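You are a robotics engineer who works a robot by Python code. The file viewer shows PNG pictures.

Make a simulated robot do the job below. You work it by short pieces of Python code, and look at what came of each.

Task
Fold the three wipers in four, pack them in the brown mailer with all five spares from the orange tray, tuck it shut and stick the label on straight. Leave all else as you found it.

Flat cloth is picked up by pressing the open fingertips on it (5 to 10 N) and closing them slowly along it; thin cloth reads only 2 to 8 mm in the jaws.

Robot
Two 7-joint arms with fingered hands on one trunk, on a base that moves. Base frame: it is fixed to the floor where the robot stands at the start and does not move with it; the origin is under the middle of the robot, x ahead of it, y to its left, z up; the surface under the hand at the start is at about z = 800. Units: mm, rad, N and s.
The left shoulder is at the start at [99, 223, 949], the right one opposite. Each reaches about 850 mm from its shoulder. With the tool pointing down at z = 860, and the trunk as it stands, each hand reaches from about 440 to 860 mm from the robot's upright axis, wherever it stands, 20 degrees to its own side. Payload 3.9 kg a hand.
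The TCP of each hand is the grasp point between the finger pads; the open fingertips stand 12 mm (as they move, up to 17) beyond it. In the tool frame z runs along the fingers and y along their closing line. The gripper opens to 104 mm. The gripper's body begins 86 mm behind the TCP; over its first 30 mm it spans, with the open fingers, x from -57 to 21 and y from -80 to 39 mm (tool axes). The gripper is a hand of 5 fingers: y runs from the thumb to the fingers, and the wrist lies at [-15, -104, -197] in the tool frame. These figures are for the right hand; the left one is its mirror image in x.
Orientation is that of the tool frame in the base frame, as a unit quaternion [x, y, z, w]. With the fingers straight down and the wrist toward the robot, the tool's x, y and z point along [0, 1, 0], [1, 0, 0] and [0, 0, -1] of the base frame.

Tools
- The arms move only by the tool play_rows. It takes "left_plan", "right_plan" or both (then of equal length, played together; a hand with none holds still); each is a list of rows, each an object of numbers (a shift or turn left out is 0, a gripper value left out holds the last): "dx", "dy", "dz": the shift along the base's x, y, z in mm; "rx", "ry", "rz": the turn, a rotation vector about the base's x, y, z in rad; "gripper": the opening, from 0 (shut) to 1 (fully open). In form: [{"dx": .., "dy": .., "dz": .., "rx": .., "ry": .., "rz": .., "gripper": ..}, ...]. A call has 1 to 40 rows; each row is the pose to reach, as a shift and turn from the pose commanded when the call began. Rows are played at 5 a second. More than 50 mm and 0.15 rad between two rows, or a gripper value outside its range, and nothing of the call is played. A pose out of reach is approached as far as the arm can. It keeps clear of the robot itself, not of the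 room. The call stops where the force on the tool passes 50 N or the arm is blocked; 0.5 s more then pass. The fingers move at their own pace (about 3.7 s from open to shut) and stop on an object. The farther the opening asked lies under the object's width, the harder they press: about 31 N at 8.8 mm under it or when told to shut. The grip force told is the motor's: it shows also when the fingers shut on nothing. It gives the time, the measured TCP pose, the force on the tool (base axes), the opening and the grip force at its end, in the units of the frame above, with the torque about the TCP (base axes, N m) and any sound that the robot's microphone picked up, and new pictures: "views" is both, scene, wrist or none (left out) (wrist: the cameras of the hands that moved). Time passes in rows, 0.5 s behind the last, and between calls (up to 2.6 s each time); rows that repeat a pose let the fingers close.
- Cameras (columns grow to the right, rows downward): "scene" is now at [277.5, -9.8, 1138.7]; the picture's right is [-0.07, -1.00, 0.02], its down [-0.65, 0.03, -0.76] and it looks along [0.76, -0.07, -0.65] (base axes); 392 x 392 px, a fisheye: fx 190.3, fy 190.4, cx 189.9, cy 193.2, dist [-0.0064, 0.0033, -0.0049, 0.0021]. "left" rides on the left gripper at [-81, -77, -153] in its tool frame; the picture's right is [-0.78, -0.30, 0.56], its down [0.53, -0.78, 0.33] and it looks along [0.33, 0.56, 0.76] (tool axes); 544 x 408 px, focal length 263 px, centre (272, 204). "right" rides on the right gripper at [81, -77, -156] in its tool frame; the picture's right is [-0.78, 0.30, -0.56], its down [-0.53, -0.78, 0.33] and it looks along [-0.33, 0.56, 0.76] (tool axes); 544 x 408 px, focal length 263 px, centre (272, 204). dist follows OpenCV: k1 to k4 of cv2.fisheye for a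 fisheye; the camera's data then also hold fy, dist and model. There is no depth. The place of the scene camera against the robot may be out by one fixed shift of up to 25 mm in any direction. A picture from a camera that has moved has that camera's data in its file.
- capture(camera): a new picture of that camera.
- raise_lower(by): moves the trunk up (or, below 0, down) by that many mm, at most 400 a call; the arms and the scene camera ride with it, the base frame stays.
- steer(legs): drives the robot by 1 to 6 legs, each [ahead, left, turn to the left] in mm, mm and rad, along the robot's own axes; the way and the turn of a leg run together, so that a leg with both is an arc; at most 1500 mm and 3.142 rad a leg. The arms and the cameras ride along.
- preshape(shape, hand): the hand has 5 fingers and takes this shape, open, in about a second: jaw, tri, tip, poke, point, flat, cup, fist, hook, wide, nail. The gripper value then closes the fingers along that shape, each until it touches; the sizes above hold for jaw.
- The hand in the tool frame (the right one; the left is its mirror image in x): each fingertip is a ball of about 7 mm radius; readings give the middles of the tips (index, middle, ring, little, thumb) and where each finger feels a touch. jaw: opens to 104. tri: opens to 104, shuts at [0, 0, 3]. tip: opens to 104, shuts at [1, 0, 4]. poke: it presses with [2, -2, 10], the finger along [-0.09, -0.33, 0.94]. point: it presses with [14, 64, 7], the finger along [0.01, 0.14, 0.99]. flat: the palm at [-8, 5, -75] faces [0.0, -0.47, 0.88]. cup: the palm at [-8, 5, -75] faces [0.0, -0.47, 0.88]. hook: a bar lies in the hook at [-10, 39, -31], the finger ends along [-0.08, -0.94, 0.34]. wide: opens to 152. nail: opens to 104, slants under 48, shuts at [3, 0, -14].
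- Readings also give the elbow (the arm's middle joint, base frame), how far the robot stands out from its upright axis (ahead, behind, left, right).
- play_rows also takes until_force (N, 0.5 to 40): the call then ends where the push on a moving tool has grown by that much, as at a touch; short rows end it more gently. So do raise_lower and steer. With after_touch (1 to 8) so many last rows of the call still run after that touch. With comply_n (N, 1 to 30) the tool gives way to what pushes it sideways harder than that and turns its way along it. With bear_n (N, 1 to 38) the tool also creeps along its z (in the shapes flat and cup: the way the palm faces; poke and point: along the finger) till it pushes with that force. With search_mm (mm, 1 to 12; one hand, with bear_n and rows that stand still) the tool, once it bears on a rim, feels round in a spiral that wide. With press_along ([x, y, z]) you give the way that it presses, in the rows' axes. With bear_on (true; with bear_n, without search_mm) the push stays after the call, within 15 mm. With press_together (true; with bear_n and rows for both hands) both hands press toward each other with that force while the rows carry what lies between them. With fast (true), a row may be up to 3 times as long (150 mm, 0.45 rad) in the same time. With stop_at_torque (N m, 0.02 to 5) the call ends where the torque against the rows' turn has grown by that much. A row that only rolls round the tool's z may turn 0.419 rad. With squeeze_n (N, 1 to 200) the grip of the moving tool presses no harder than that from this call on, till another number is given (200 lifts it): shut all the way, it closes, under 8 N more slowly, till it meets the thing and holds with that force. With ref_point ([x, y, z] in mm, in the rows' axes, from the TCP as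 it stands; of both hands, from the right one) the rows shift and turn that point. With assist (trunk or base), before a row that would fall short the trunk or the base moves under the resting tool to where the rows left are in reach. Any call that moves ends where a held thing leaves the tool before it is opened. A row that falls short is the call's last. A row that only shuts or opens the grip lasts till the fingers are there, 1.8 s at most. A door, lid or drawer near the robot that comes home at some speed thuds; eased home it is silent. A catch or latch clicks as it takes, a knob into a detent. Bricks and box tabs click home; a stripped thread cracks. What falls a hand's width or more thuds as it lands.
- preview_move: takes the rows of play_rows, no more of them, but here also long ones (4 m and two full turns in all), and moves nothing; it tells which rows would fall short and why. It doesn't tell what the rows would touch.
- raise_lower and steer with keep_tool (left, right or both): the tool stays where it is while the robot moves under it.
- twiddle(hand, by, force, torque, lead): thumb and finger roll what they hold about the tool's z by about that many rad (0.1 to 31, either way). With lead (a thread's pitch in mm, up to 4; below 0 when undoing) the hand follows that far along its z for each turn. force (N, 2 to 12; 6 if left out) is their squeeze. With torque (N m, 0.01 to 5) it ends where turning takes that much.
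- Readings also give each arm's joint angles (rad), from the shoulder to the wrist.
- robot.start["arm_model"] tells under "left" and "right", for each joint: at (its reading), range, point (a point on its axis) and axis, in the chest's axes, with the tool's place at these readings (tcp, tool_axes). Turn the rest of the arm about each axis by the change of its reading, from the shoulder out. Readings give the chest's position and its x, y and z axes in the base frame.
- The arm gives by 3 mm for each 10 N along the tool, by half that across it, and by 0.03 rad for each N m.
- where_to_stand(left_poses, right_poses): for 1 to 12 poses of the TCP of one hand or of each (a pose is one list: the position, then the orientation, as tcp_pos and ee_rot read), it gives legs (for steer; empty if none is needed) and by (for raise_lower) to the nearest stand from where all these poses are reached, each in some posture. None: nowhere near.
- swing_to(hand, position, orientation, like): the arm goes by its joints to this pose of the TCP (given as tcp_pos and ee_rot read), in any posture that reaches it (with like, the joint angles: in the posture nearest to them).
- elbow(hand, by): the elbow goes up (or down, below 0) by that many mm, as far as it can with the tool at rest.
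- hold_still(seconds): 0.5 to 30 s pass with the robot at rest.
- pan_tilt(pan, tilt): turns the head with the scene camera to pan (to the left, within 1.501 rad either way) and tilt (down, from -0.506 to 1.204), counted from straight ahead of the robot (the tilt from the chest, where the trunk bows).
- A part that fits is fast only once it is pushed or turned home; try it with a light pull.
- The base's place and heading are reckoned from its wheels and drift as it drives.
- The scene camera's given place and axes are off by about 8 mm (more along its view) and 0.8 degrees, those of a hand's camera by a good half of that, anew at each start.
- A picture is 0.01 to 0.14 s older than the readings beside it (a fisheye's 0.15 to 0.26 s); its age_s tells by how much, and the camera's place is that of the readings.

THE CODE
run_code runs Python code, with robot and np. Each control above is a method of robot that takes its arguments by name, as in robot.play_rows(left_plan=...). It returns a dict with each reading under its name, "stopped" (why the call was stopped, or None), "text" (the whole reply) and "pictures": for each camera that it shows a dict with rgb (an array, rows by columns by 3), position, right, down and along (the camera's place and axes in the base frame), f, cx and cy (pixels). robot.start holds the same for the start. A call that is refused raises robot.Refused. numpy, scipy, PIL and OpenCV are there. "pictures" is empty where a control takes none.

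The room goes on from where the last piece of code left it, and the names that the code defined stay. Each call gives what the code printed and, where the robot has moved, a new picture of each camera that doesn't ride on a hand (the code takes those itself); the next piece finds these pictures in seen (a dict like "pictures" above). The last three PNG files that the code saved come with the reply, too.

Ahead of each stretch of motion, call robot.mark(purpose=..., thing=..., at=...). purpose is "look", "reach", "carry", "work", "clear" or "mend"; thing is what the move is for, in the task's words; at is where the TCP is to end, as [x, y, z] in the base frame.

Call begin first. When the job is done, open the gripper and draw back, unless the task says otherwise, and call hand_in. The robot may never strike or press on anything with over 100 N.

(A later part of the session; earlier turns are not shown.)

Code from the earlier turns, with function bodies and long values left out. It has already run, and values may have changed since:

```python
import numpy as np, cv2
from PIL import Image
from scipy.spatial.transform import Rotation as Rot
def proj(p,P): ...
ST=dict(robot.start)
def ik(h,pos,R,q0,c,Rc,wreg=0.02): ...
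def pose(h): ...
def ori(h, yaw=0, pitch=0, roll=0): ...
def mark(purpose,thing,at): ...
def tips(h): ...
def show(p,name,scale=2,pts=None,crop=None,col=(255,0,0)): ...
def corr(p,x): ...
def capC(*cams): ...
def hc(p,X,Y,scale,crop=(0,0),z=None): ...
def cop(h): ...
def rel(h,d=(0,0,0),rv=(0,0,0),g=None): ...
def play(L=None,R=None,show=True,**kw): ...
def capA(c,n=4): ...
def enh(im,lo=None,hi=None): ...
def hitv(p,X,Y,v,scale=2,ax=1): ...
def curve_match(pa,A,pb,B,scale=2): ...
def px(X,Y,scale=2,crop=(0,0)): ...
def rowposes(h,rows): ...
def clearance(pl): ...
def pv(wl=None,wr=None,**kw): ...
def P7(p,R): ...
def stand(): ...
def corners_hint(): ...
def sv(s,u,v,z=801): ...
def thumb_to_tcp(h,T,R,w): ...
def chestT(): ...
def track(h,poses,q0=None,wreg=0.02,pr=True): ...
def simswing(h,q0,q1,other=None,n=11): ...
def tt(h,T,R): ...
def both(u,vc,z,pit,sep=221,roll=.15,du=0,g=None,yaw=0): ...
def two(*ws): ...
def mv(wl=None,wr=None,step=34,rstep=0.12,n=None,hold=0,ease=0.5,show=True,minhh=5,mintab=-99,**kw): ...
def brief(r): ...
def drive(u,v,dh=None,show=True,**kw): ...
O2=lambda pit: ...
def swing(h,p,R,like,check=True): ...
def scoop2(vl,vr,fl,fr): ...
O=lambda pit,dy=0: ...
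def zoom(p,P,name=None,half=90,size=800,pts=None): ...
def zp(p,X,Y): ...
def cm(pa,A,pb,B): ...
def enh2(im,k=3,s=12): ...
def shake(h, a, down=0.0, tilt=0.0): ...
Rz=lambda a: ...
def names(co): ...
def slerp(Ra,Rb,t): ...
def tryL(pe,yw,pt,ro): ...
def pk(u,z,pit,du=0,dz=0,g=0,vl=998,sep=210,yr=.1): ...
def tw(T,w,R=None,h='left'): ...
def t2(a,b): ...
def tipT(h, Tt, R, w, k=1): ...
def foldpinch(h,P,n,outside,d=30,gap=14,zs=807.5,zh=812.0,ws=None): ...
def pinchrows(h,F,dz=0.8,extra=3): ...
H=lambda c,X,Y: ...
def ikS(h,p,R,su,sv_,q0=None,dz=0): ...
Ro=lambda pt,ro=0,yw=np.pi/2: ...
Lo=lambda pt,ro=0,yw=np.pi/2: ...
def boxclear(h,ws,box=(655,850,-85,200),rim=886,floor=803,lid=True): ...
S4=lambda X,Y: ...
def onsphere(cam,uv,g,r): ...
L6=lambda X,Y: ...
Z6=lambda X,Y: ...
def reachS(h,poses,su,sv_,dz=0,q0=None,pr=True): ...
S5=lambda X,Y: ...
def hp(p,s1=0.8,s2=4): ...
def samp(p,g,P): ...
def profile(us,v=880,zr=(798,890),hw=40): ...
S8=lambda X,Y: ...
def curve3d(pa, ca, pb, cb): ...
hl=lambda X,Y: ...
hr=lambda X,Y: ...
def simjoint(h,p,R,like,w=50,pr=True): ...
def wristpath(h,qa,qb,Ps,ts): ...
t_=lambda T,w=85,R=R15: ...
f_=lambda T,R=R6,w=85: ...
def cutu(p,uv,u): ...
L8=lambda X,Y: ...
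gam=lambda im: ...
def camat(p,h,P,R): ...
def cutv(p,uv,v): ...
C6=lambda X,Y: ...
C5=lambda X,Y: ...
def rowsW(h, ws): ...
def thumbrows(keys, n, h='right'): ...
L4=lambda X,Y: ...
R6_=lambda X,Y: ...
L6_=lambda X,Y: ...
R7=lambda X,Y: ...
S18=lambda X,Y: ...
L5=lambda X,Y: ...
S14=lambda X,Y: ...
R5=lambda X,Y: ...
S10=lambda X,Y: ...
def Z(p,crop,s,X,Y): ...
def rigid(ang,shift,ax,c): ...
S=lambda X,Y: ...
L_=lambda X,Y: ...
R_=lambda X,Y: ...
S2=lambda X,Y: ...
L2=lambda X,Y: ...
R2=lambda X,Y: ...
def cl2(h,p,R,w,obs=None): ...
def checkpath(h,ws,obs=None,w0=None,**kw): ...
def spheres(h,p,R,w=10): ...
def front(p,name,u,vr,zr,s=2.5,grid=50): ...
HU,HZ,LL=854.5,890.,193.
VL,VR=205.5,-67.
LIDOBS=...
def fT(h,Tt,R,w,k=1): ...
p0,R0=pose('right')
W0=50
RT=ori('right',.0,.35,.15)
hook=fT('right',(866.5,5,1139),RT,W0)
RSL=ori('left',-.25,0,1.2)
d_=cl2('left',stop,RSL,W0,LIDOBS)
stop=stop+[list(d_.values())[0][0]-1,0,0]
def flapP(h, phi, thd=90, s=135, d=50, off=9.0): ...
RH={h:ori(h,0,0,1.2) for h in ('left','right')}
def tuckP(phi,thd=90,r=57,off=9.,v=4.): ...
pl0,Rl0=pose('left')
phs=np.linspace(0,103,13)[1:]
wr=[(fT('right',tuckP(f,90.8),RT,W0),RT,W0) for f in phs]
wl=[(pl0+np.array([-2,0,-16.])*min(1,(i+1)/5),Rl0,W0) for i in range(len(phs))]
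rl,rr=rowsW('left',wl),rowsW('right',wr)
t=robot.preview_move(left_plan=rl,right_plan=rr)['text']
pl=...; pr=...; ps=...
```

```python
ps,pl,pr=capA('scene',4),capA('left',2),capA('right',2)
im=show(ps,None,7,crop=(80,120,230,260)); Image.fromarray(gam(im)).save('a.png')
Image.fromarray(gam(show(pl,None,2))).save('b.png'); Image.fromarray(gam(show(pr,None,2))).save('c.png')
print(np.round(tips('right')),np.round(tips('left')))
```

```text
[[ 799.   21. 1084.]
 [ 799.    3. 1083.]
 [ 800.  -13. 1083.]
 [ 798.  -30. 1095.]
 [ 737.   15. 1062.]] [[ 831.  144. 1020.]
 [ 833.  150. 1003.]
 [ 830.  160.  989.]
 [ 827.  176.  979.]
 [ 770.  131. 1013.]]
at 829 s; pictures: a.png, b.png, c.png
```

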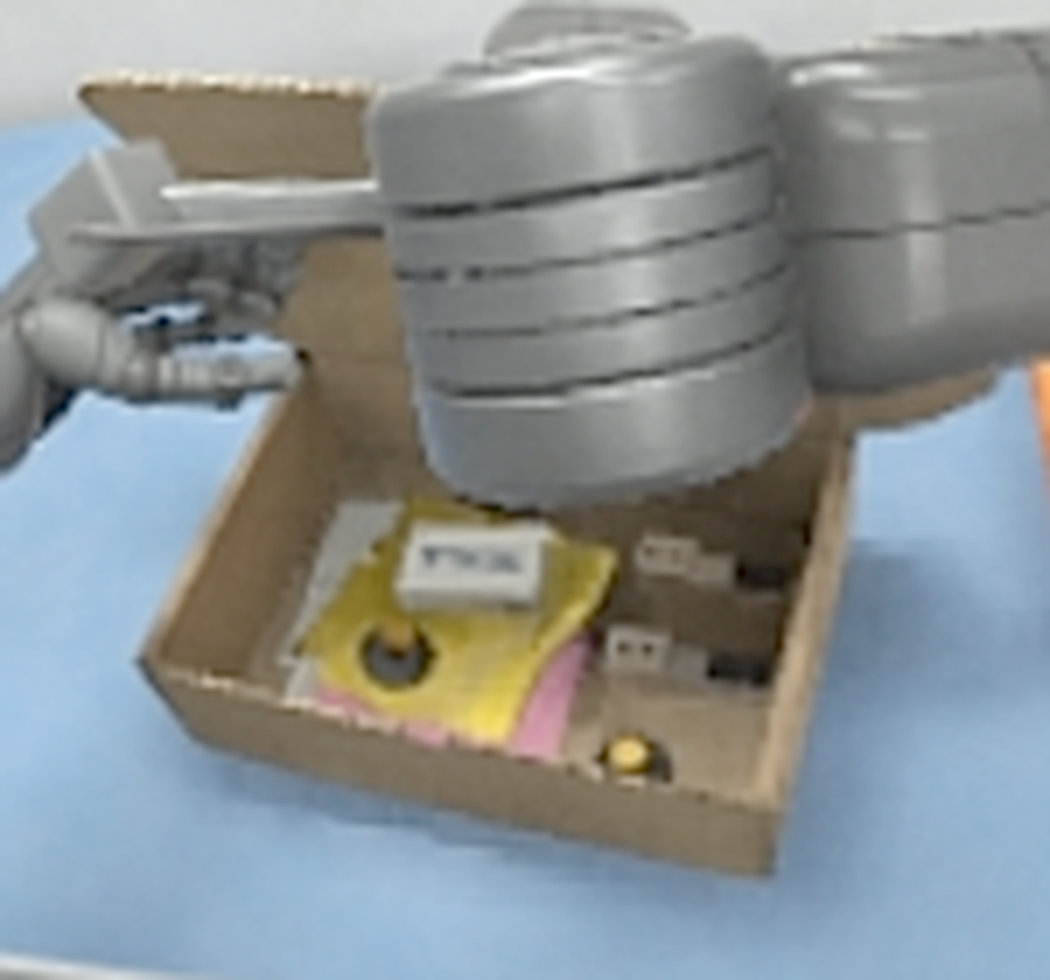

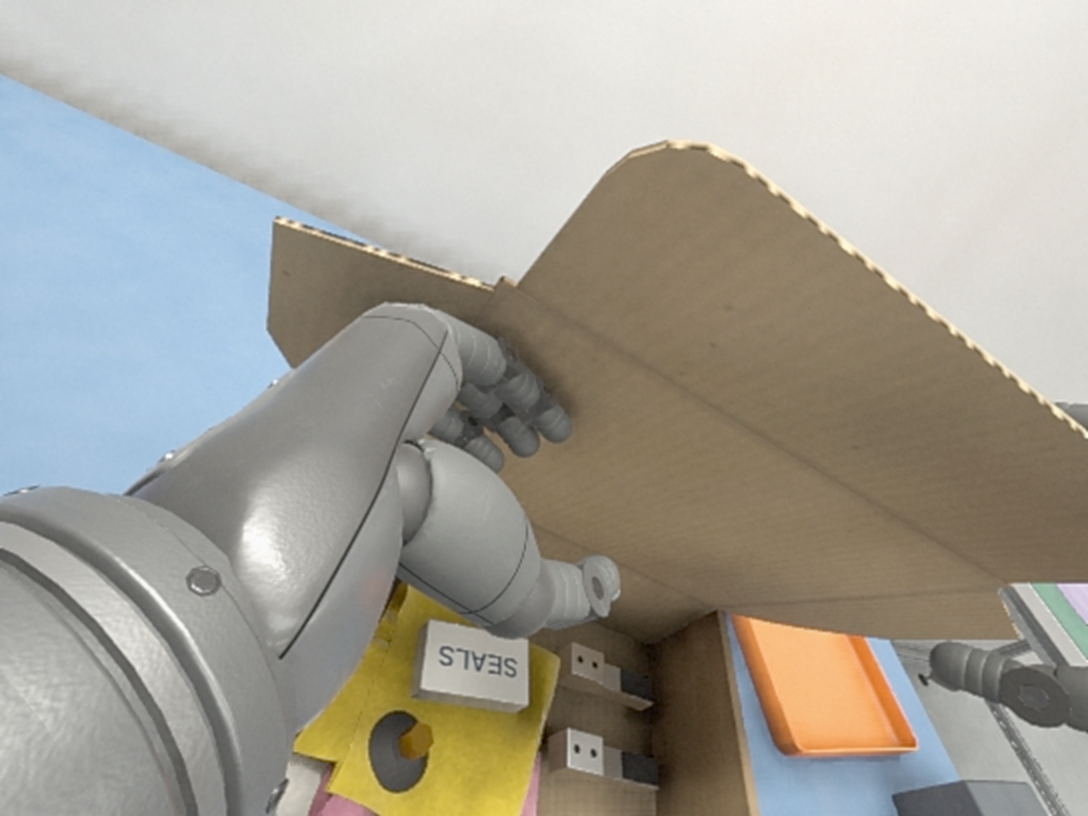

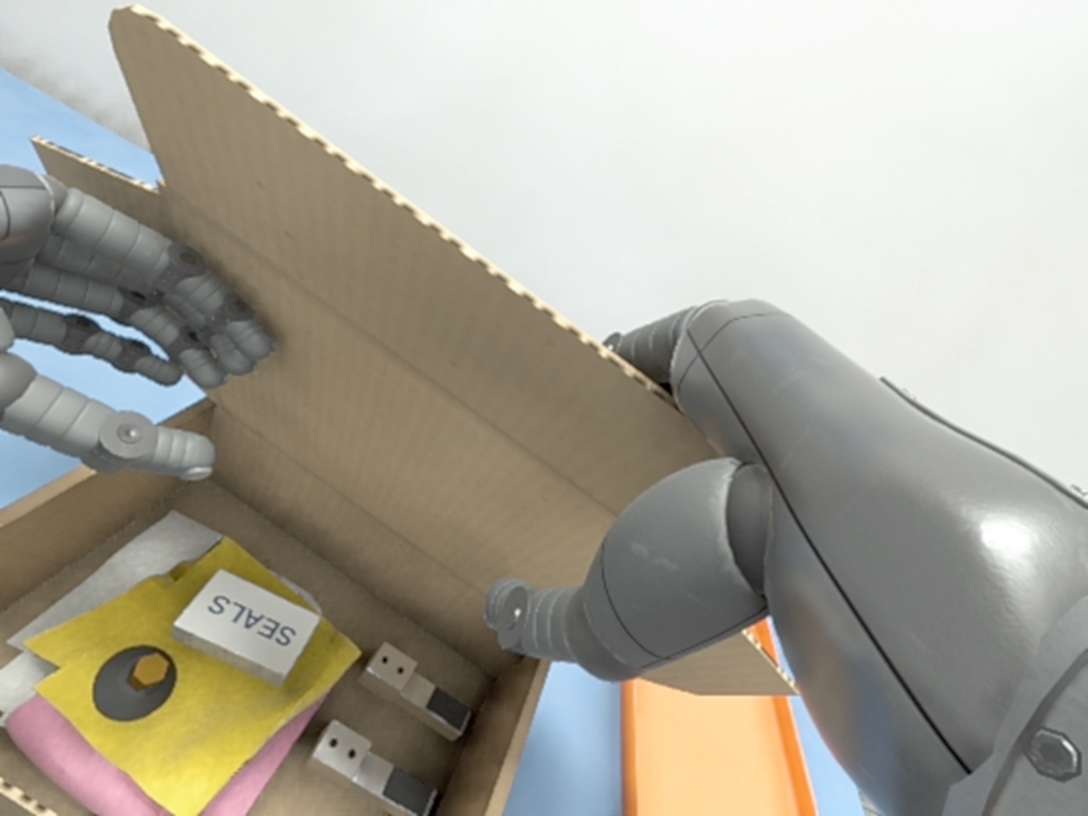

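```python
from scipy.optimize import least_squares
VC=69.3
def boxT(b):
    return Rot.from_euler('zyx',[b['yaw'],b.get('ty',0),b.get('tx',0)],degrees=True).as_matrix(),np.array([b['u'],b['v'],800.2+b.get('dz',0)])
def bw(b,q):
    Rb,o=boxT(b); return np.array(q,float)@Rb.T+o
def lidq(b,s,y,d=0.):
    t=np.radians(b['th']); return np.array([0,y,HZ-800.2])+s*np.array([-np.cos(t),0,np.sin(t)])+d*np.array([np.sin(t),0,np.cos(t)])
def tuckq(b,r,y,off=0.):
    a=np.radians(b['th']-b['ph']); return lidq(b,LL,y)+r*np.array([-np.cos(a),0,np.sin(a)])+off*np.array([np.sin(a),0,np.cos(a)])
def dustq(b,sg,s,d,off=0.):
    t=np.radians(b['th']); f=np.radians(b['fl'] if sg>0 else b['fr']); inn=np.array([-np.sin(t),0,-np.cos(t)]); ov=np.array([0,sg,0.])
    return lidq(b,s,sg*136.3)+d*(np.cos(f)*ov+np.sin(f)*inn)+off*(-np.cos(f)*inn+np.sin(f)*ov)
def feats(b):
    F={}
    for nm,sg in (('L',1),('R',-1)):
        F['rimF'+nm]=[-198,sg*147.5,88]; F['botF'+nm]=[-197,sg*147.5,0]; F['rimB'+nm]=[3,sg*147.5,88]; F['botB'+nm]=[3.5,sg*147.5,0]; F['floorB'+nm]=[-1,sg*140,3]; F['inB'+nm]=[-1,sg*140,88]
        F['lid'+nm]=lidq(b,LL,sg*136.3); F['tb'+nm]=tuckq(b,0,sg*131.5); F['tc'+nm]=tuckq(b,69.5,sg*126)
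        F['dt'+nm]=dustq(b,sg,159,73); F['dm'+nm]=dustq(b,sg,82,73); F['db'+nm]=dustq(b,sg,185,0)
    return {k:bw(b,q) for k,q in F.items()}
def polys(b):
    P=[[[-198,147.5,88],[-198,-147.5,88],[3,-147.5,88],[3,147.5,88],[-198,147.5,88],[-197,147.5,0],[-197,-147.5,0],[-198,-147.5,88]],[[-195,140,88],[-1,140,88]],[[-195,-140,88],[-1,-140,88]],
       [lidq(b,0,136.3),lidq(b,LL,136.3),lidq(b,LL,-136.3),lidq(b,0,-136.3)],
       [tuckq(b,r,y) for r,y in [(0,131.5),(56,131.5),(69.5,126),(75,112),(75,-112),(69.5,-126),(56,-131.5),(0,-131.5)]]]
    for sg in (1,-1): P.append([dustq(b,sg,s,d) for s,d in [(5,0),(7,16),(22,37),(48,56),(82,73),(159,73),(185,0)]])
    return [bw(b,np.array(p,float)) for p in P]
def overlay(p,b,name,scale=2,crop=None,g=False):
    im=show(p,None,scale,crop=crop); im=np.ascontiguousarray(gam(im) if g else im); c=crop or (0,0)
    for P in polys(b):
        for A_,B_ in zip(P[:-1],P[1:]):
            q=proj(p,A_+np.linspace(0,1,25)[:,None]*(B_-A_)); q=(q+.5-np.array(c[:2]))*scale
            for a_,b_ in zip(q[:-1],q[1:]):
                if np.isfinite(a_).all() and np.isfinite(b_).all() and abs(a_).max()<5000 and abs(b_).max()<5000: cv2.line(im,tuple(int(x) for x in a_),tuple(int(x) for x in b_),(255,0,0),1)
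    Image.fromarray(im).save(name)
def fitbox(b0,obs,free,lines=()):
    def res(x):
        b=dict(b0,**dict(zip(free,x))); F=feats(b); out=[]
        for k,(p,X,Y) in obs: out+=list(proj(p,F[k][None])[0]-[X,Y])
        for fn,(p,X,Y) in lines:
            q=proj(p,bw(b,np.array([fn(b,t) for t in np.linspace(0,1,40)]))); P_=np.array([X,Y]); i=min(np.nanargmin(np.linalg.norm(q-P_,axis=1)),38); e=q[i+1]-q[i]; e/=np.linalg.norm(e); d=P_-q[i]; out.append(e[0]*d[1]-e[1]*d[0])
        return np.nan_to_num(np.array(out),nan=50)
    s=least_squares(res,[b0.get(k,0) for k in free],loss='soft_l1',f_scale=1.5,x_scale=1.); b=dict(b0,**dict(zip(free,s.x)))
    print({k:round(float(v),1) for k,v in b.items()}); print(np.round(res(s.x),1).tolist()); return b
B0=dict(u=HU,v=VC,yaw=0,th=90,ph=0,fl=0,fr=0)
S3=lambda X,Y:(ps,*Z(ps,(80,120),7,X,Y))
obs=[('rimFL',S3(138,660)),('botFL',S3(195,738)),('botFR',S3(773,877)),('rimFR',S3(778,808)),('dtL',H(pl,275,218)),('dmL',H(pl,268,330)),('lidL',H(pl,500,279)),('tcL',H(pl,668,141)),('floorBR',H(pl,652,642)),('inBR',H(pl,718,612)),('dtR',H(pl,1020,638)),('dbR',H(pl,1003,592)),
 ('dtL',H(pr,32,138)),('lidL',H(pr,160,181)),('tcL',H(pr,118,9)),('dtR',H(pr,797,693)),('dmR',H(pr,697,693)),('inBL',H(pr,215,402))]
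lines=[(lambda b,t:tuckq(b,75,110-220*t),H(pr,400,203)),(lambda b,t:tuckq(b,75,110-220*t),H(pr,650,381)),(lambda b,t:tuckq(b,75,110-220*t),H(pl,1050,405)),(lambda b,t:tuckq(b,0,130-260*t),H(pr,400,365)),(lambda b,t:tuckq(b,0,130-260*t),H(pl,900,514))]
B1=fitbox(dict(B0,yaw=-10,th=80,ph=15),obs,['u','v','yaw','ty','tx','dz','th','ph','fl','fr'],lines)
overlay(ps,B1,'a.png',7,(80,120,230,260)); overlay(pl,B1,'b.png'); overlay(pr,B1,'c.png')
print({k:np.round(v).tolist() for k,v in feats(B1).items() if k.startswith('bot')})
```

```text
{'u': 874.8, 'v': 48.4, 'yaw': -12.6, 'th': 70.8, 'ph': 1.7, 'fl': 0.4, 'fr': 0.5, 'ty': -1.5, 'tx': -0.5, 'dz': -0.7}
[-0.2, 0.7, 1.5, 1.1, -1.6, 0.9, -3.1, 0.8, 4.6, 4.2, 4.9, 1.0, 4.0, 1.4, -0.3, -0.3, -1.1, 1.5, 1.1, -1.5, 2.1, 1.6, -3.3, -1.7, 0.4, 0.8, -2.8, -1.1, -0.7, -2.2, -3.3, -1.3, -2.4, -1.3, 1.3, -0.1, 1.6, -1.7, 0.2, 2.7, -1.5]
{'botFL': [715.0, 235.0, 794.0], 'botBL': [910.0, 192.0, 799.0], 'botFR': [650.0, -53.0, 795.0], 'botBR': [846.0, -96.0, 800.0]}
at 829 s; pictures: a.png, b.png, c.png
```

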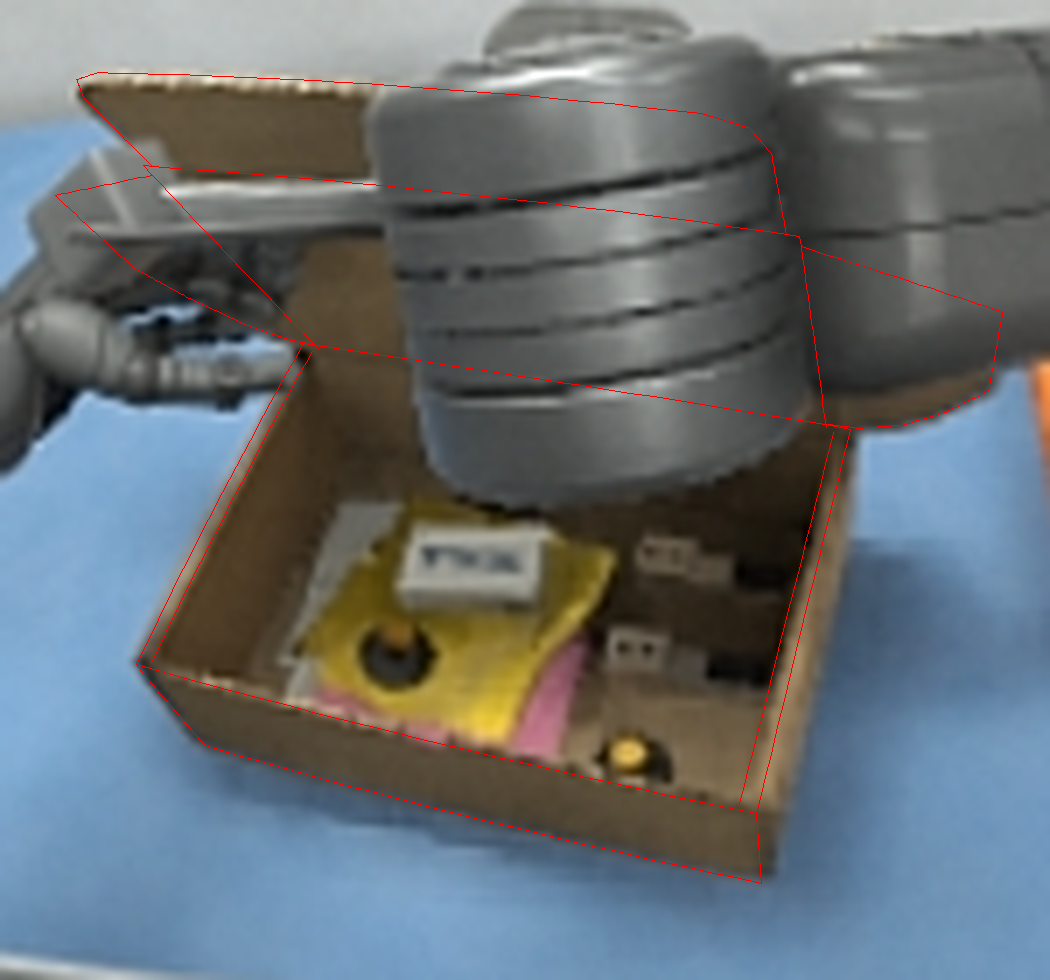

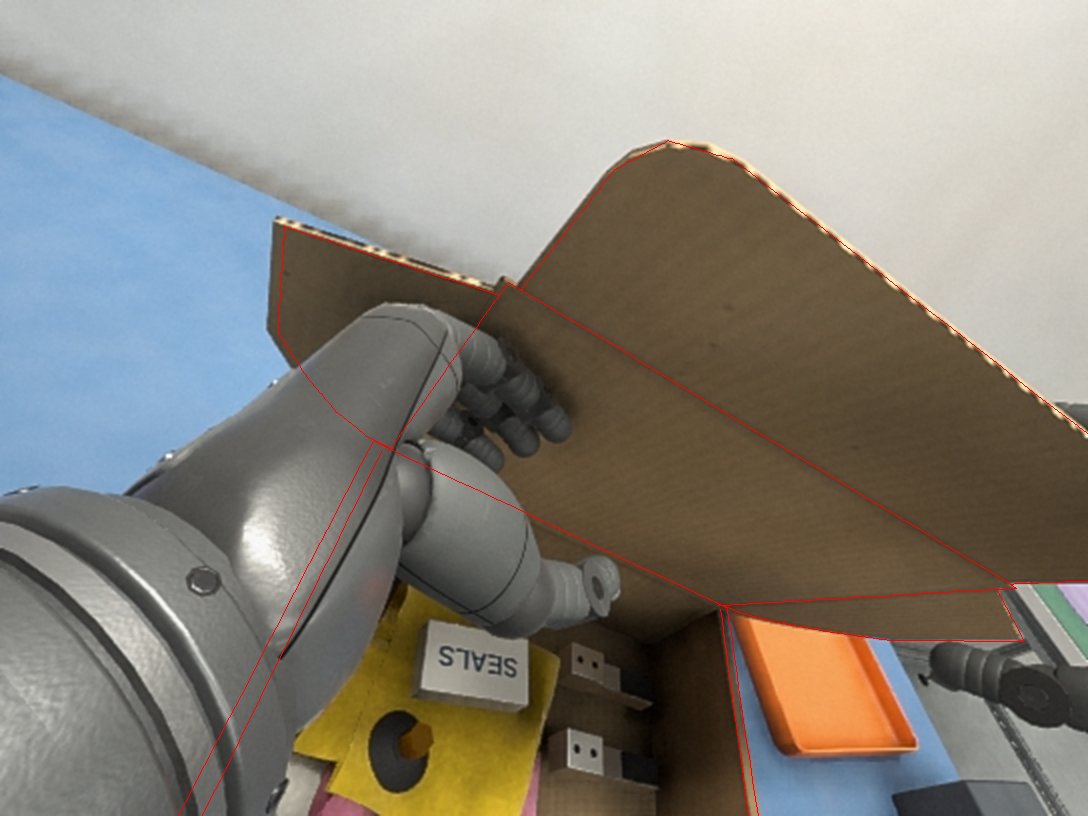

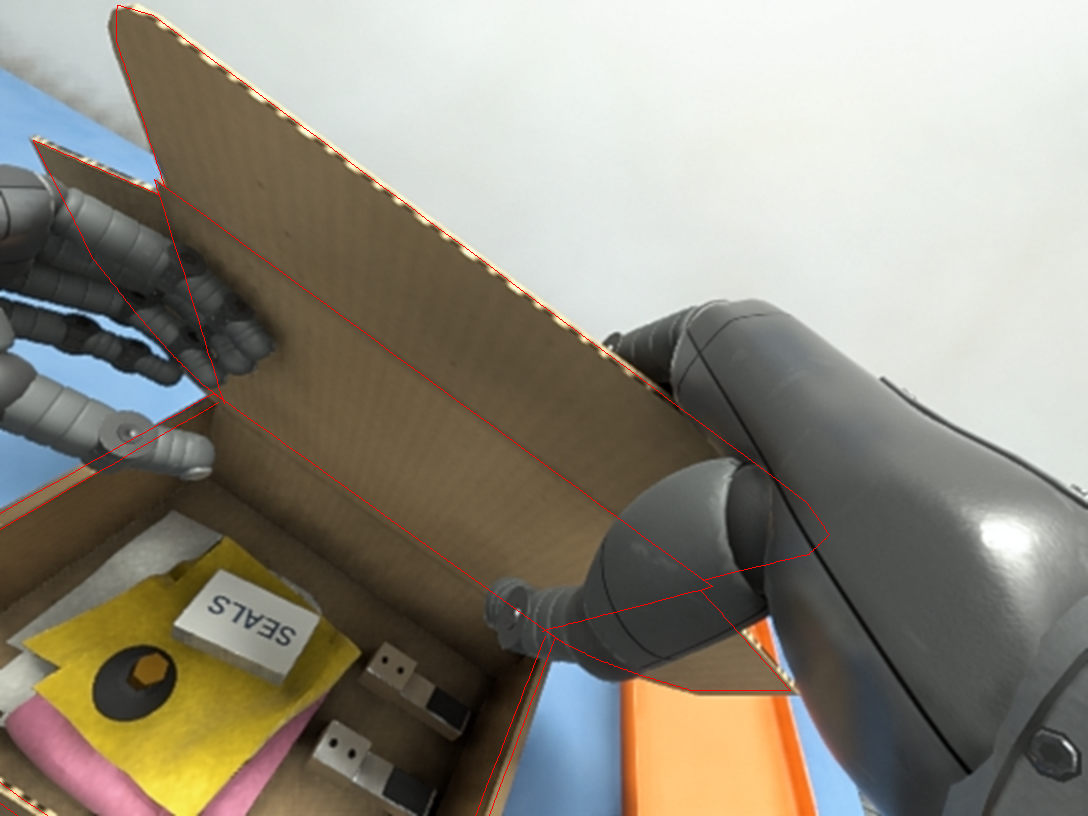

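```python
obs2=[o for o in obs if o[1][0] is not ps]+[o for o in obs if o[1][0] is ps][:0]
B1=fitbox(dict(B0,yaw=-12,th=72,u=875,v=48),obs2,['u','v','yaw','th','ph','fl','fr'],lines)
pR,RR_=pose('right'); Rb,ob=boxT(B1)
def tobox(b,p): Rb,o=boxT(b); return (np.array(p)-o)@Rb
def lidcoords(b,p):
    q=tobox(b,p)-lidq(b,0,0); t=np.radians(b['th']); return np.round([q@[-np.cos(t),0,np.sin(t)],q[1],q@[np.sin(t),0,np.cos(t)]],1)
print('R touch (s,y,n)',lidcoords(B1,pR+RR_@np.array([6.1,27.8,5.5]))); pL,RL_=pose('left')
print('L touch',lidcoords(B1,pL+RL_@np.array([-10.9,44.6,-8.1])),lidcoords(B1,pL+RL_@np.array([7.1,60.1,-33.6])))
print('tips',[lidcoords(B1,t).tolist() for t in tips('right')])
for r_ in (0,75): print('flap in tool',np.round(RR_.T@(bw(B1,tuckq(B1,r_,-50))-pR),1))
def tuckgrip(b,ph,rel_=0.,r=14,y=-50):
    bb=dict(b,ph=ph); R=ori('right',np.radians(b['yaw']),np.radians(90-b['th']+ph+rel_),0); return bw(bb,tuckq(bb,r,y))-R@np.array([0,0,3.5]),R
ws=[tuckgrip(B1,ph,rl) for ph,rl in [(2,0),(2,9),(20,9),(40,9),(55,9),(66,9)]]
print(np.round([w[0] for w in ws])); reachS('right',ws,330,-59)
print(robot.start['arm_model']['right'].keys() if hasattr(robot.start['arm_model']['right'],'keys') else '', [j['range'] for j in robot.start['arm_model']['right']['joints']] if 'joints' in robot.start['arm_model']['right'] else '')
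```

```text
{'u': 873.1, 'v': 49.2, 'yaw': -12.9, 'th': 68.9, 'ph': 1.9, 'fl': 1.4, 'fr': -0.5}
[4.7, 3.8, 5.1, 0.4, 4.8, 0.5, 1.0, -0.8, -1.1, 2.7, 1.2, -1.5, 2.4, 1.7, -2.6, -0.5, -0.1, 0.3, -2.3, -1.9, -1.1, -3.1, -3.0, -1.1, -2.2, -1.6, 2.1, -1.1, 1.1, -2.9, 0.1, 2.7, -1.8]
R touch (s,y,n) [204.  -44.9   3.9]
L touch [147.8  97.9  -0.2] [140.7 131.9  -3.1]
tips [[205.2, -44.2, 8.0], [202.6, -61.1, 11.3], [200.6, -76.7, 15.7], [211.2, -93.6, 21.7], [205.4, -63.6, -55.0]]
flap in tool [-0.5 23.1 15.2]
flap in tool [ 17.4  20.2 -57.6]
[[ 788.   17. 1086.]
 [ 787.   18. 1086.]
 [ 783.   19. 1083.]
 [ 779.   19. 1078.]
 [ 778.   20. 1074.]
 [ 777.   20. 1070.]]
0 [2.09, -0.05, -1.87, 1.82, 1.06, -1.67, 2.1] e=0,0.00 
1 [2.09, -0.11, -1.93, 1.86, 0.95, -1.75, 2.2] e=0,0.00 
2 [2.01, -0.23, -2.05, 1.89, 0.7, -2.0, 2.33] e=0,0.00 
3 [2.12, -0.4, -2.28, 1.92, 0.7, -2.01, 2.56] e=4,0.15 
4 [2.12, -0.4, -2.36, 1.96, 0.57, -2.01, 2.56] e=11,0.36 
5 [2.11, -0.4, -2.43, 1.98, 0.45, -2.01, 2.53] e=15,0.52 
dict_keys(['at', 'range', 'point', 'axis', 'slides', 'tcp', 'tool_axes'])
at 829 s; pictures: none, as the robot has not moved
```

```python
print(np.round(robot.start['arm_model']['right']['range'],2).tolist()); print(np.round(robot.start['arm_model']['left']['range'],2).tolist())
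def reachH(h,poses,su,sv_,hd,dz=0,q0=None,pr=True):
    c,Rc=chestT(); s,h0=stand(); Q=Rz(hd-h0); c=np.array([su,sv_,dz])+Q@(c-s); Rc=Q@Rc; q=np.array(ST[h+'_joint angles'] if q0 is None else q0,float); out=[]
    for i,(p,R,*_) in enumerate(poses):
        q,e,er,m=ik(h,np.array(p,float),R,q,c,Rc,0.02); out.append((q,e,er))
        if pr: print(i,np.round(q,2).tolist(),f'e={e:.0f},{er:.2f}')
    return out
def dustgrip(b,h,f,rel_=0.,s=125,d=14):
    sg=1 if h=='left' else -1; bb=dict(b,fl=f,fr=f); Rb,_=boxT(b); t=np.radians(b['th']); a=np.radians(f+rel_)
    along=np.array([-np.cos(t),0,np.sin(t)]); inn=np.array([-np.sin(t),0,-np.cos(t)]); ov=np.array([0,sg,0.])
    z=-(np.cos(a)*ov+np.sin(a)*inn); y=-np.cos(a)*inn+np.sin(a)*ov; R=Rb@np.stack([np.cross(y,z),y,z],1)
    return bw(bb,dustq(bb,sg,s,d))-R@np.array([0,0,3.5]),R
for su in (230,280):
    sv_=49+(873-su)*np.tan(np.radians(12.9)); print('stand',su,sv_)
    reachH('right',ws,su,sv_,-.225)
    for h in ('right','left'):
        print(h); reachH(h,[dustgrip(B1,h,f,9) for f in (0,20,40,65)],su,sv_,-.225,q0=[.5,.8,-.6,2,1,-.4,1.2])
```

```text
[[-1.15, 2.97], [-0.4, 2.57], [-2.57, 2.57], [0.03, 2.51], [-2.86, 2.86], [-2.01, 2.01], [-3.0, 3.0]]
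[[-1.15, 2.97], [-0.4, 2.57], [-2.57, 2.57], [0.03, 2.51], [-2.86, 2.86], [-2.01, 2.01], [-3.0, 3.0]]
stand 230 196.26665920892327
0 [1.65, 0.48, -1.52, 1.79, 0.61, -1.39, 1.39] e=0,0.00
1 [1.51, 0.49, -1.44, 1.88, 0.34, -1.43, 1.4] e=0,0.00
2 [1.1, 0.46, -1.2, 1.97, -0.26, -1.4, 1.27] e=0,0.00
3 [0.75, 0.38, -1.03, 1.91, -0.9, -1.11, 1.35] e=0,0.00
4 [0.63, 0.34, -0.98, 1.75, -1.4, -0.99, 1.67] e=0,0.00
5 [0.68, 0.34, -1.09, 1.59, -1.66, -1.13, 1.94] e=0,0.00
right
0 [0.99, 0.75, -1.32, 1.16, 0.63, 0.7, 1.9] e=0,0.00
1 [0.59, 0.65, -0.81, 1.42, 0.97, 0.44, 1.27] e=0,0.00
2 [0.36, 0.37, -0.52, 1.54, 1.39, 0.48, 0.55] e=0,0.00
3 [0.41, 0.18, -0.65, 1.48, 1.61, 1.01, 0.22] e=0,0.00
left
0 [0.99, 0.74, -1.31, 1.17, 0.63, 0.69, 1.89] e=0,0.00
1 [0.58, 0.63, -0.8, 1.43, 0.97, 0.43, 1.26] e=0,0.00
2 [0.36, 0.36, -0.53, 1.54, 1.4, 0.48, 0.52] e=0,0.00
3 [0.42, 0.17, -0.66, 1.48, 1.61, 1.02, 0.22] e=0,0.00
stand 280 184.81513049905365
0 [1.75, 0.51, -1.61, 1.98, 0.65, -1.47, 1.54] e=0,0.00
1 [1.63, 0.52, -1.57, 2.06, 0.4, -1.54, 1.56] e=0,0.00
2 [1.13, 0.5, -1.29, 2.15, -0.27, -1.56, 1.32] e=0,0.00
3 [0.69, 0.42, -1.08, 2.08, -0.93, -1.23, 1.29] e=0,0.00
4 [0.5, 0.36, -0.97, 1.92, -1.44, -1.01, 1.57] e=0,0.00
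5 [0.56, 0.38, -1.07, 1.77, -1.71, -1.13, 1.83] e=0,0.00
right
0 [0.86, 0.87, -1.23, 1.41, 0.68, 0.63, 1.77] e=0,0.00
1 [0.42, 0.71, -0.72, 1.63, 1.08, 0.42, 1.11] e=0,0.00
2 [0.21, 0.4, -0.48, 1.73, 1.44, 0.49, 0.44] e=0,0.00
3 [0.26, 0.2, -0.64, 1.67, 1.58, 1.02, 0.15] e=0,0.00
left
0 [0.86, 0.87, -1.22, 1.42, 0.69, 0.61, 1.76] e=0,0.00
1 [0.42, 0.71, -0.73, 1.64, 1.11, 0.42, 1.07] e=0,0.00
2 [0.21, 0.4, -0.5, 1.73, 1.46, 0.5, 0.41] e=0,0.00
3 [0.27, 0.2, -0.65, 1.66, 1.58, 1.03, 0.15] e=0,0.00
at 829 s; pictures: none, as the robot has not moved
```

```python
g0,Rg0=tuckgrip(B1,2,0,r=14,y=-48); pl0,Rl0=pose('left')
wr=[(g0,Rg0,50)]; wl=[(pl0+[-30,14,-4],Rl0,50)]
mark('mend','lid of the mailer',g0)
mv(wl,wr,step=9,rstep=.06)
ps,pl,pr=capC('scene','left','right')
overlay(pl,B1,'b.png'); overlay(pr,B1,'c.png'); overlay(ps,B1,'a.png',7,(80,120,230,260))
```

```text
6 rows hand-hand (79, 5, 0, 0)  table (np.float64(168.3), 5, 'left', 15)
t=830.4 stopped=None
 L uvz[ 771.96  155.4  1012.2 ] z^[0.23, -0.9, -0.36] y^[0.97, 0.25, 0.0] F[ 0.17  0.23 -0.3 ] w=50.7 g=0.1 q=[1.1, 1.4, -1.4, 2.2, -0.1, -0.1, 2.8]
 R uvz[ 787.55   19.46 1084.6 ] z^[0.37, -0.09, -0.92] y^[0.9, -0.2, 0.38] F[ 0.75 -0.28 -0.3 ] w=50.0 g=0.0 q=[1.8, 0.0, -1.6, 1.8, 0.8, -1.9, 1.9]
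  > right_touch: [-, -, -, [-47.8, 23.4, -54.9], -]
at 830 s; pictures: scene, b.png, c.png, a.png
```

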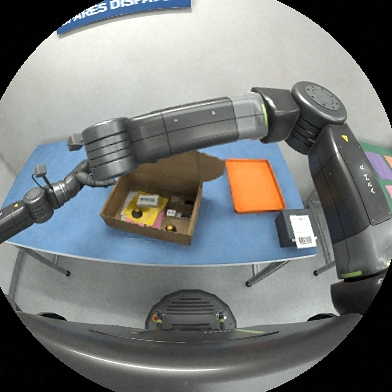

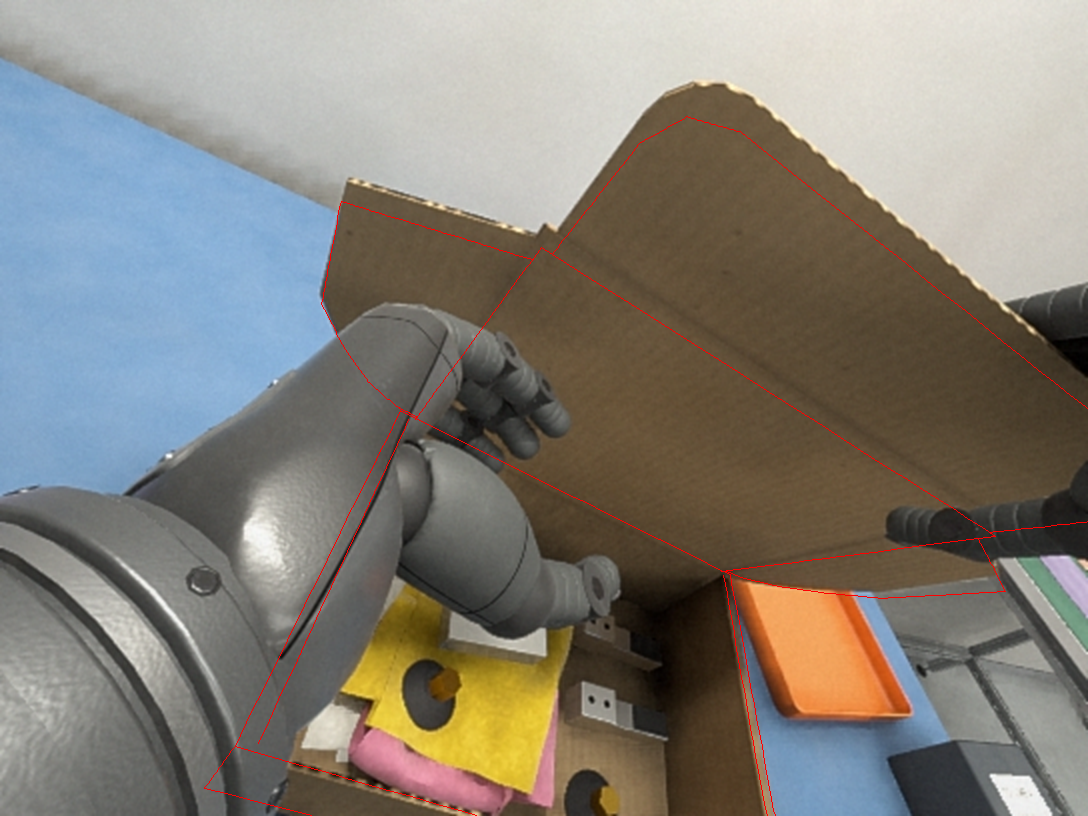

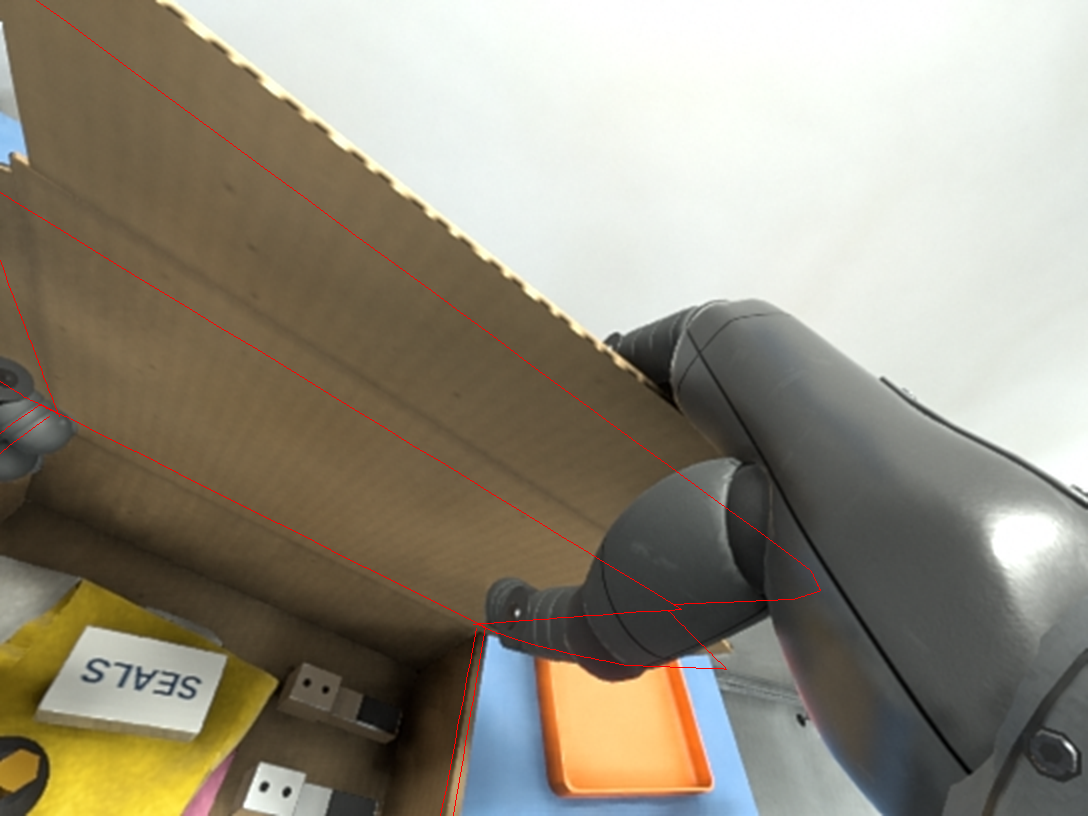

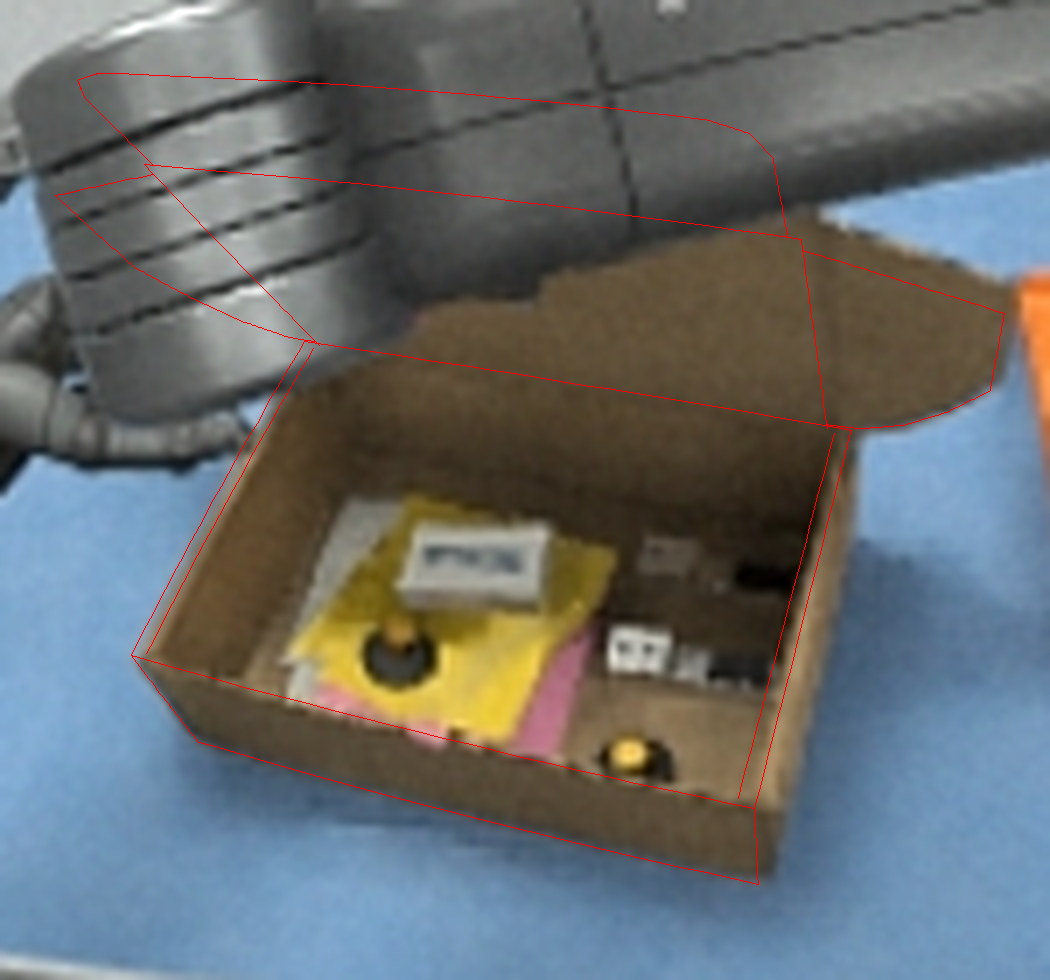

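```python
mark('mend','tuck flap of the mailer',pose('right')[0])
drive(255,190,dh=-.225,keep_tool='right')
ps,pl,pr=capA('scene',3),capA('left',2),capA('right',2)
show(ps,'a.png',2.5); show(pl,'b.png',2); show(pr,'c.png',2)
```

```text
t=836.2 stopped=None
 L uvz[ 735.15  291.1  1011.9 ] z^[0.01, -0.93, -0.36] y^[1.0, 0.01, 0.0] F[-0.09  0.59 -0.5 ] w=50.7 g=0.0 q=[1.0, 1.4, -1.4, 2.2, -0.1, -0.1, 2.8]
 R uvz[ 788.57   15.57 1084.6 ] z^[0.37, -0.09, -0.92] y^[0.9, -0.2, 0.38] F[1.2  0.09 0.9 ] w=50.0 g=0.0 q=[1.8, 0.5, -1.7, 1.9, 0.7, -1.4, 1.5]
  > right_touch: [-, -, -, [-47.0, 23.3, -56.3], -]
stand (array([258.06, 188.45,   0.  ]), -0.227)
at 836 s; pictures: scene, a.png, b.png, c.png
```

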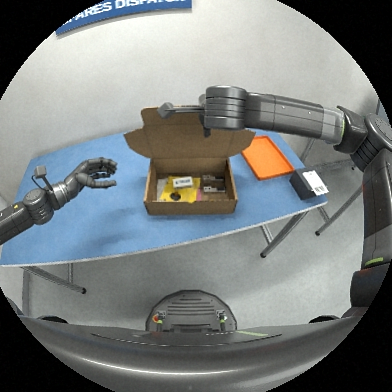

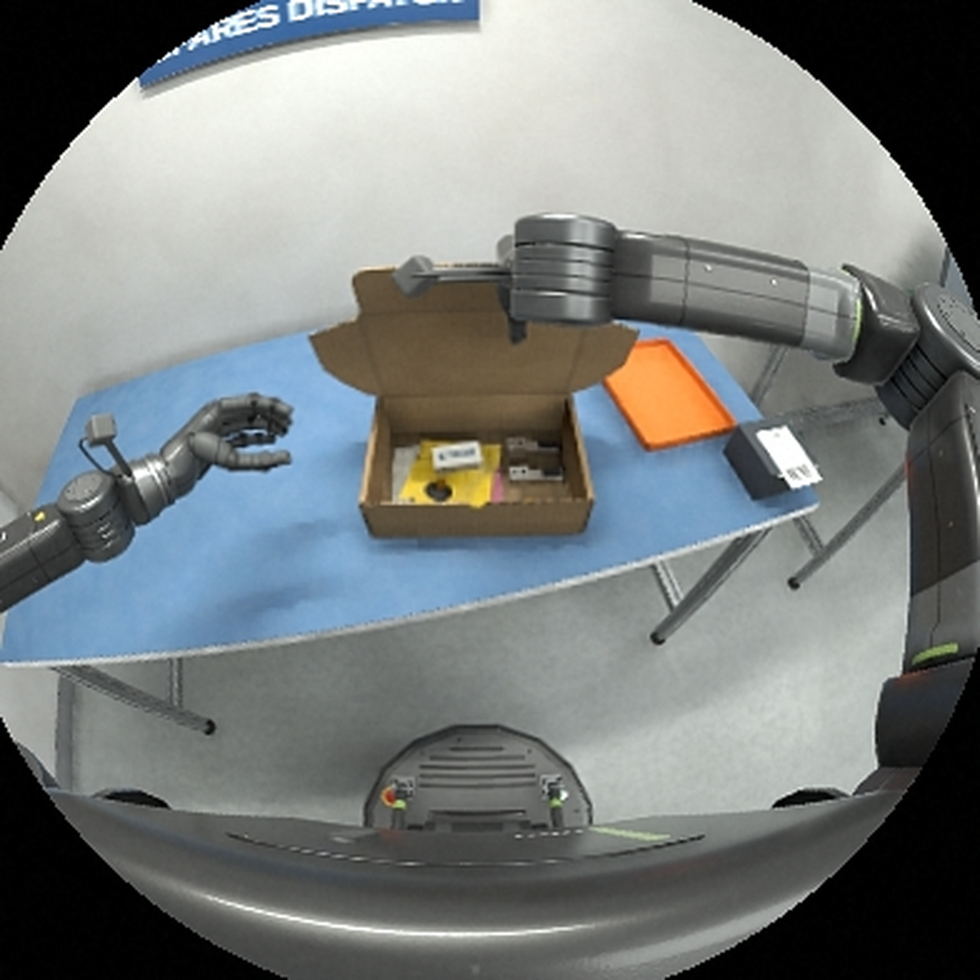

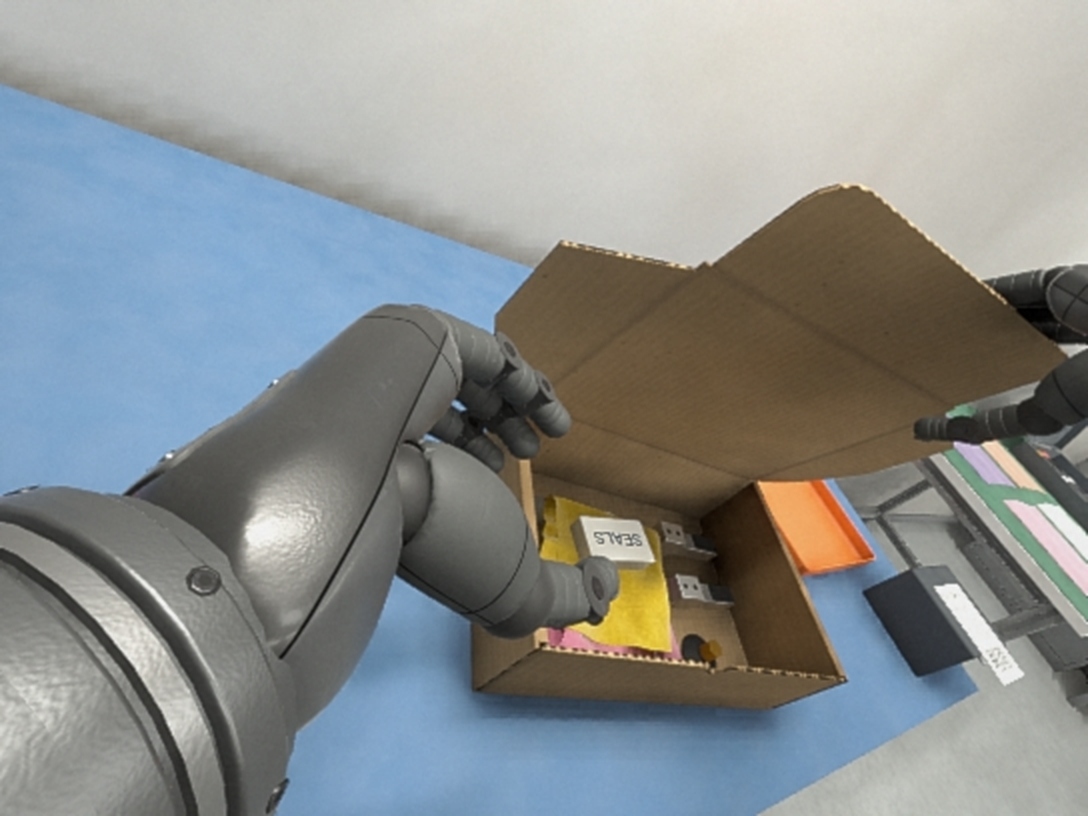

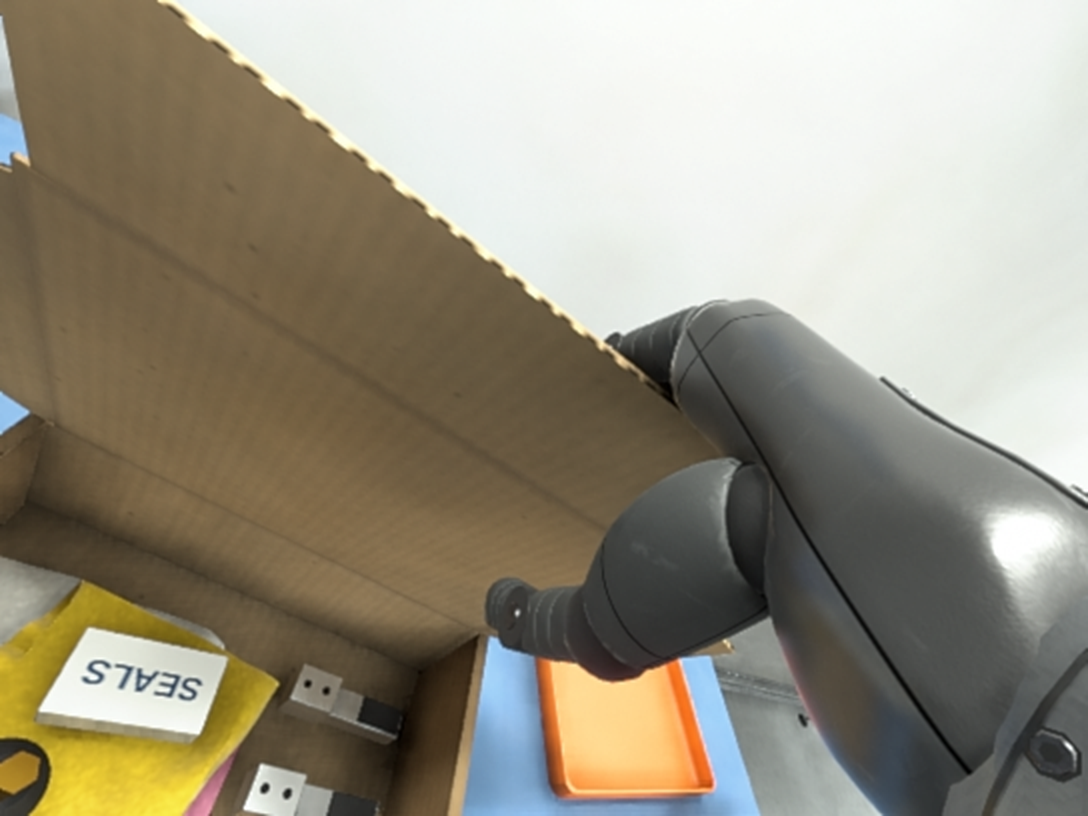

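```python
S4=lambda X,Y:(ps,X/2.5-.5,Y/2.5-.5)
obs=[('dtL',H(pl,562,242)),('dmL',H(pl,495,316)),('lidL',H(pl,704,263)),('tcL',H(pl,838,185)),('rimFL',H(pl,539,646)),('botFL',H(pl,472,691)),('rimFR',H(pl,847,681)),('botFR',H(pl,773,708)),('floorBR',H(pl,699,520)),('inBR',H(pl,752,482)),
 ('lidL',H(pr,14,153)),('dtR',H(pr,734,651)),('floorBR',H(pr,418,670)),('inBR',H(pr,478,635)),('floorBL',H(pr,26,499)),('inBL',H(pr,46,421)),
 ('rimFL',S4(360,503)),('rimFR',S4(595,500)),('botFL',S4(370,537)),('botFR',S4(585,533)),('dtL',S4(309,336)),('dtR',S4(639,331))]
lines=[(lambda b,t:tuckq(b,75,110-220*t),H(pr,400,185)),(lambda b,t:tuckq(b,75,110-220*t),H(pr,600,338)),(lambda b,t:tuckq(b,75,110-220*t),H(pl,1000,295)),(lambda b,t:tuckq(b,0,130-260*t),H(pr,400,402)),(lambda b,t:tuckq(b,0,130-260*t),H(pl,900,378))]
B2=fitbox(dict(B1,th=74),obs,['u','v','yaw','th','ph','fl','fr'],lines)
overlay(pl,B2,'b.png'); overlay(pr,B2,'c.png')
pR,RR_=pose('right'); print('R touch (s,y,n)',lidcoords(B2,pR+RR_@np.array([-47,23.3,-56.3])),'TCP',lidcoords(B2,pR))
for r_ in (0,75): print('flap in tool',np.round(RR_.T@(bw(B2,tuckq(B2,r_,-50))-pR),1))
```

```text
{'u': 873.3, 'v': 44.5, 'yaw': -13.0, 'th': 73.0, 'ph': -0.8, 'fl': -0.6, 'fr': 0.6}
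[1.8, 0.5, 2.5, -0.0, 2.9, 0.2, 1.5, -1.4, 1.4, -0.2, 0.8, -0.2, 1.8, 0.4, -3.0, 1.3, 0.3, 0.2, 1.6, -0.6, -1.2, -0.3, -2.6, 0.1, -1.1, 0.7, -0.5, -2.6, 0.2, 0.5, 1.8, -1.1, -1.5, -0.5, -2.5, -0.5, -0.2, -0.4, -3.2, 0.2, -1.2, -0.8, -1.4, -0.2, 0.8, -1.6, -0.3, 1.1, 1.4]
R touch (s,y,n) [266.7 -94.    2.3] TCP [208.3 -47.2 -15.6]
flap in tool [-2.8 14.1 16.8]
flap in tool [ -3.   22.3 -57.8]
at 836 s; pictures: b.png, c.png
```

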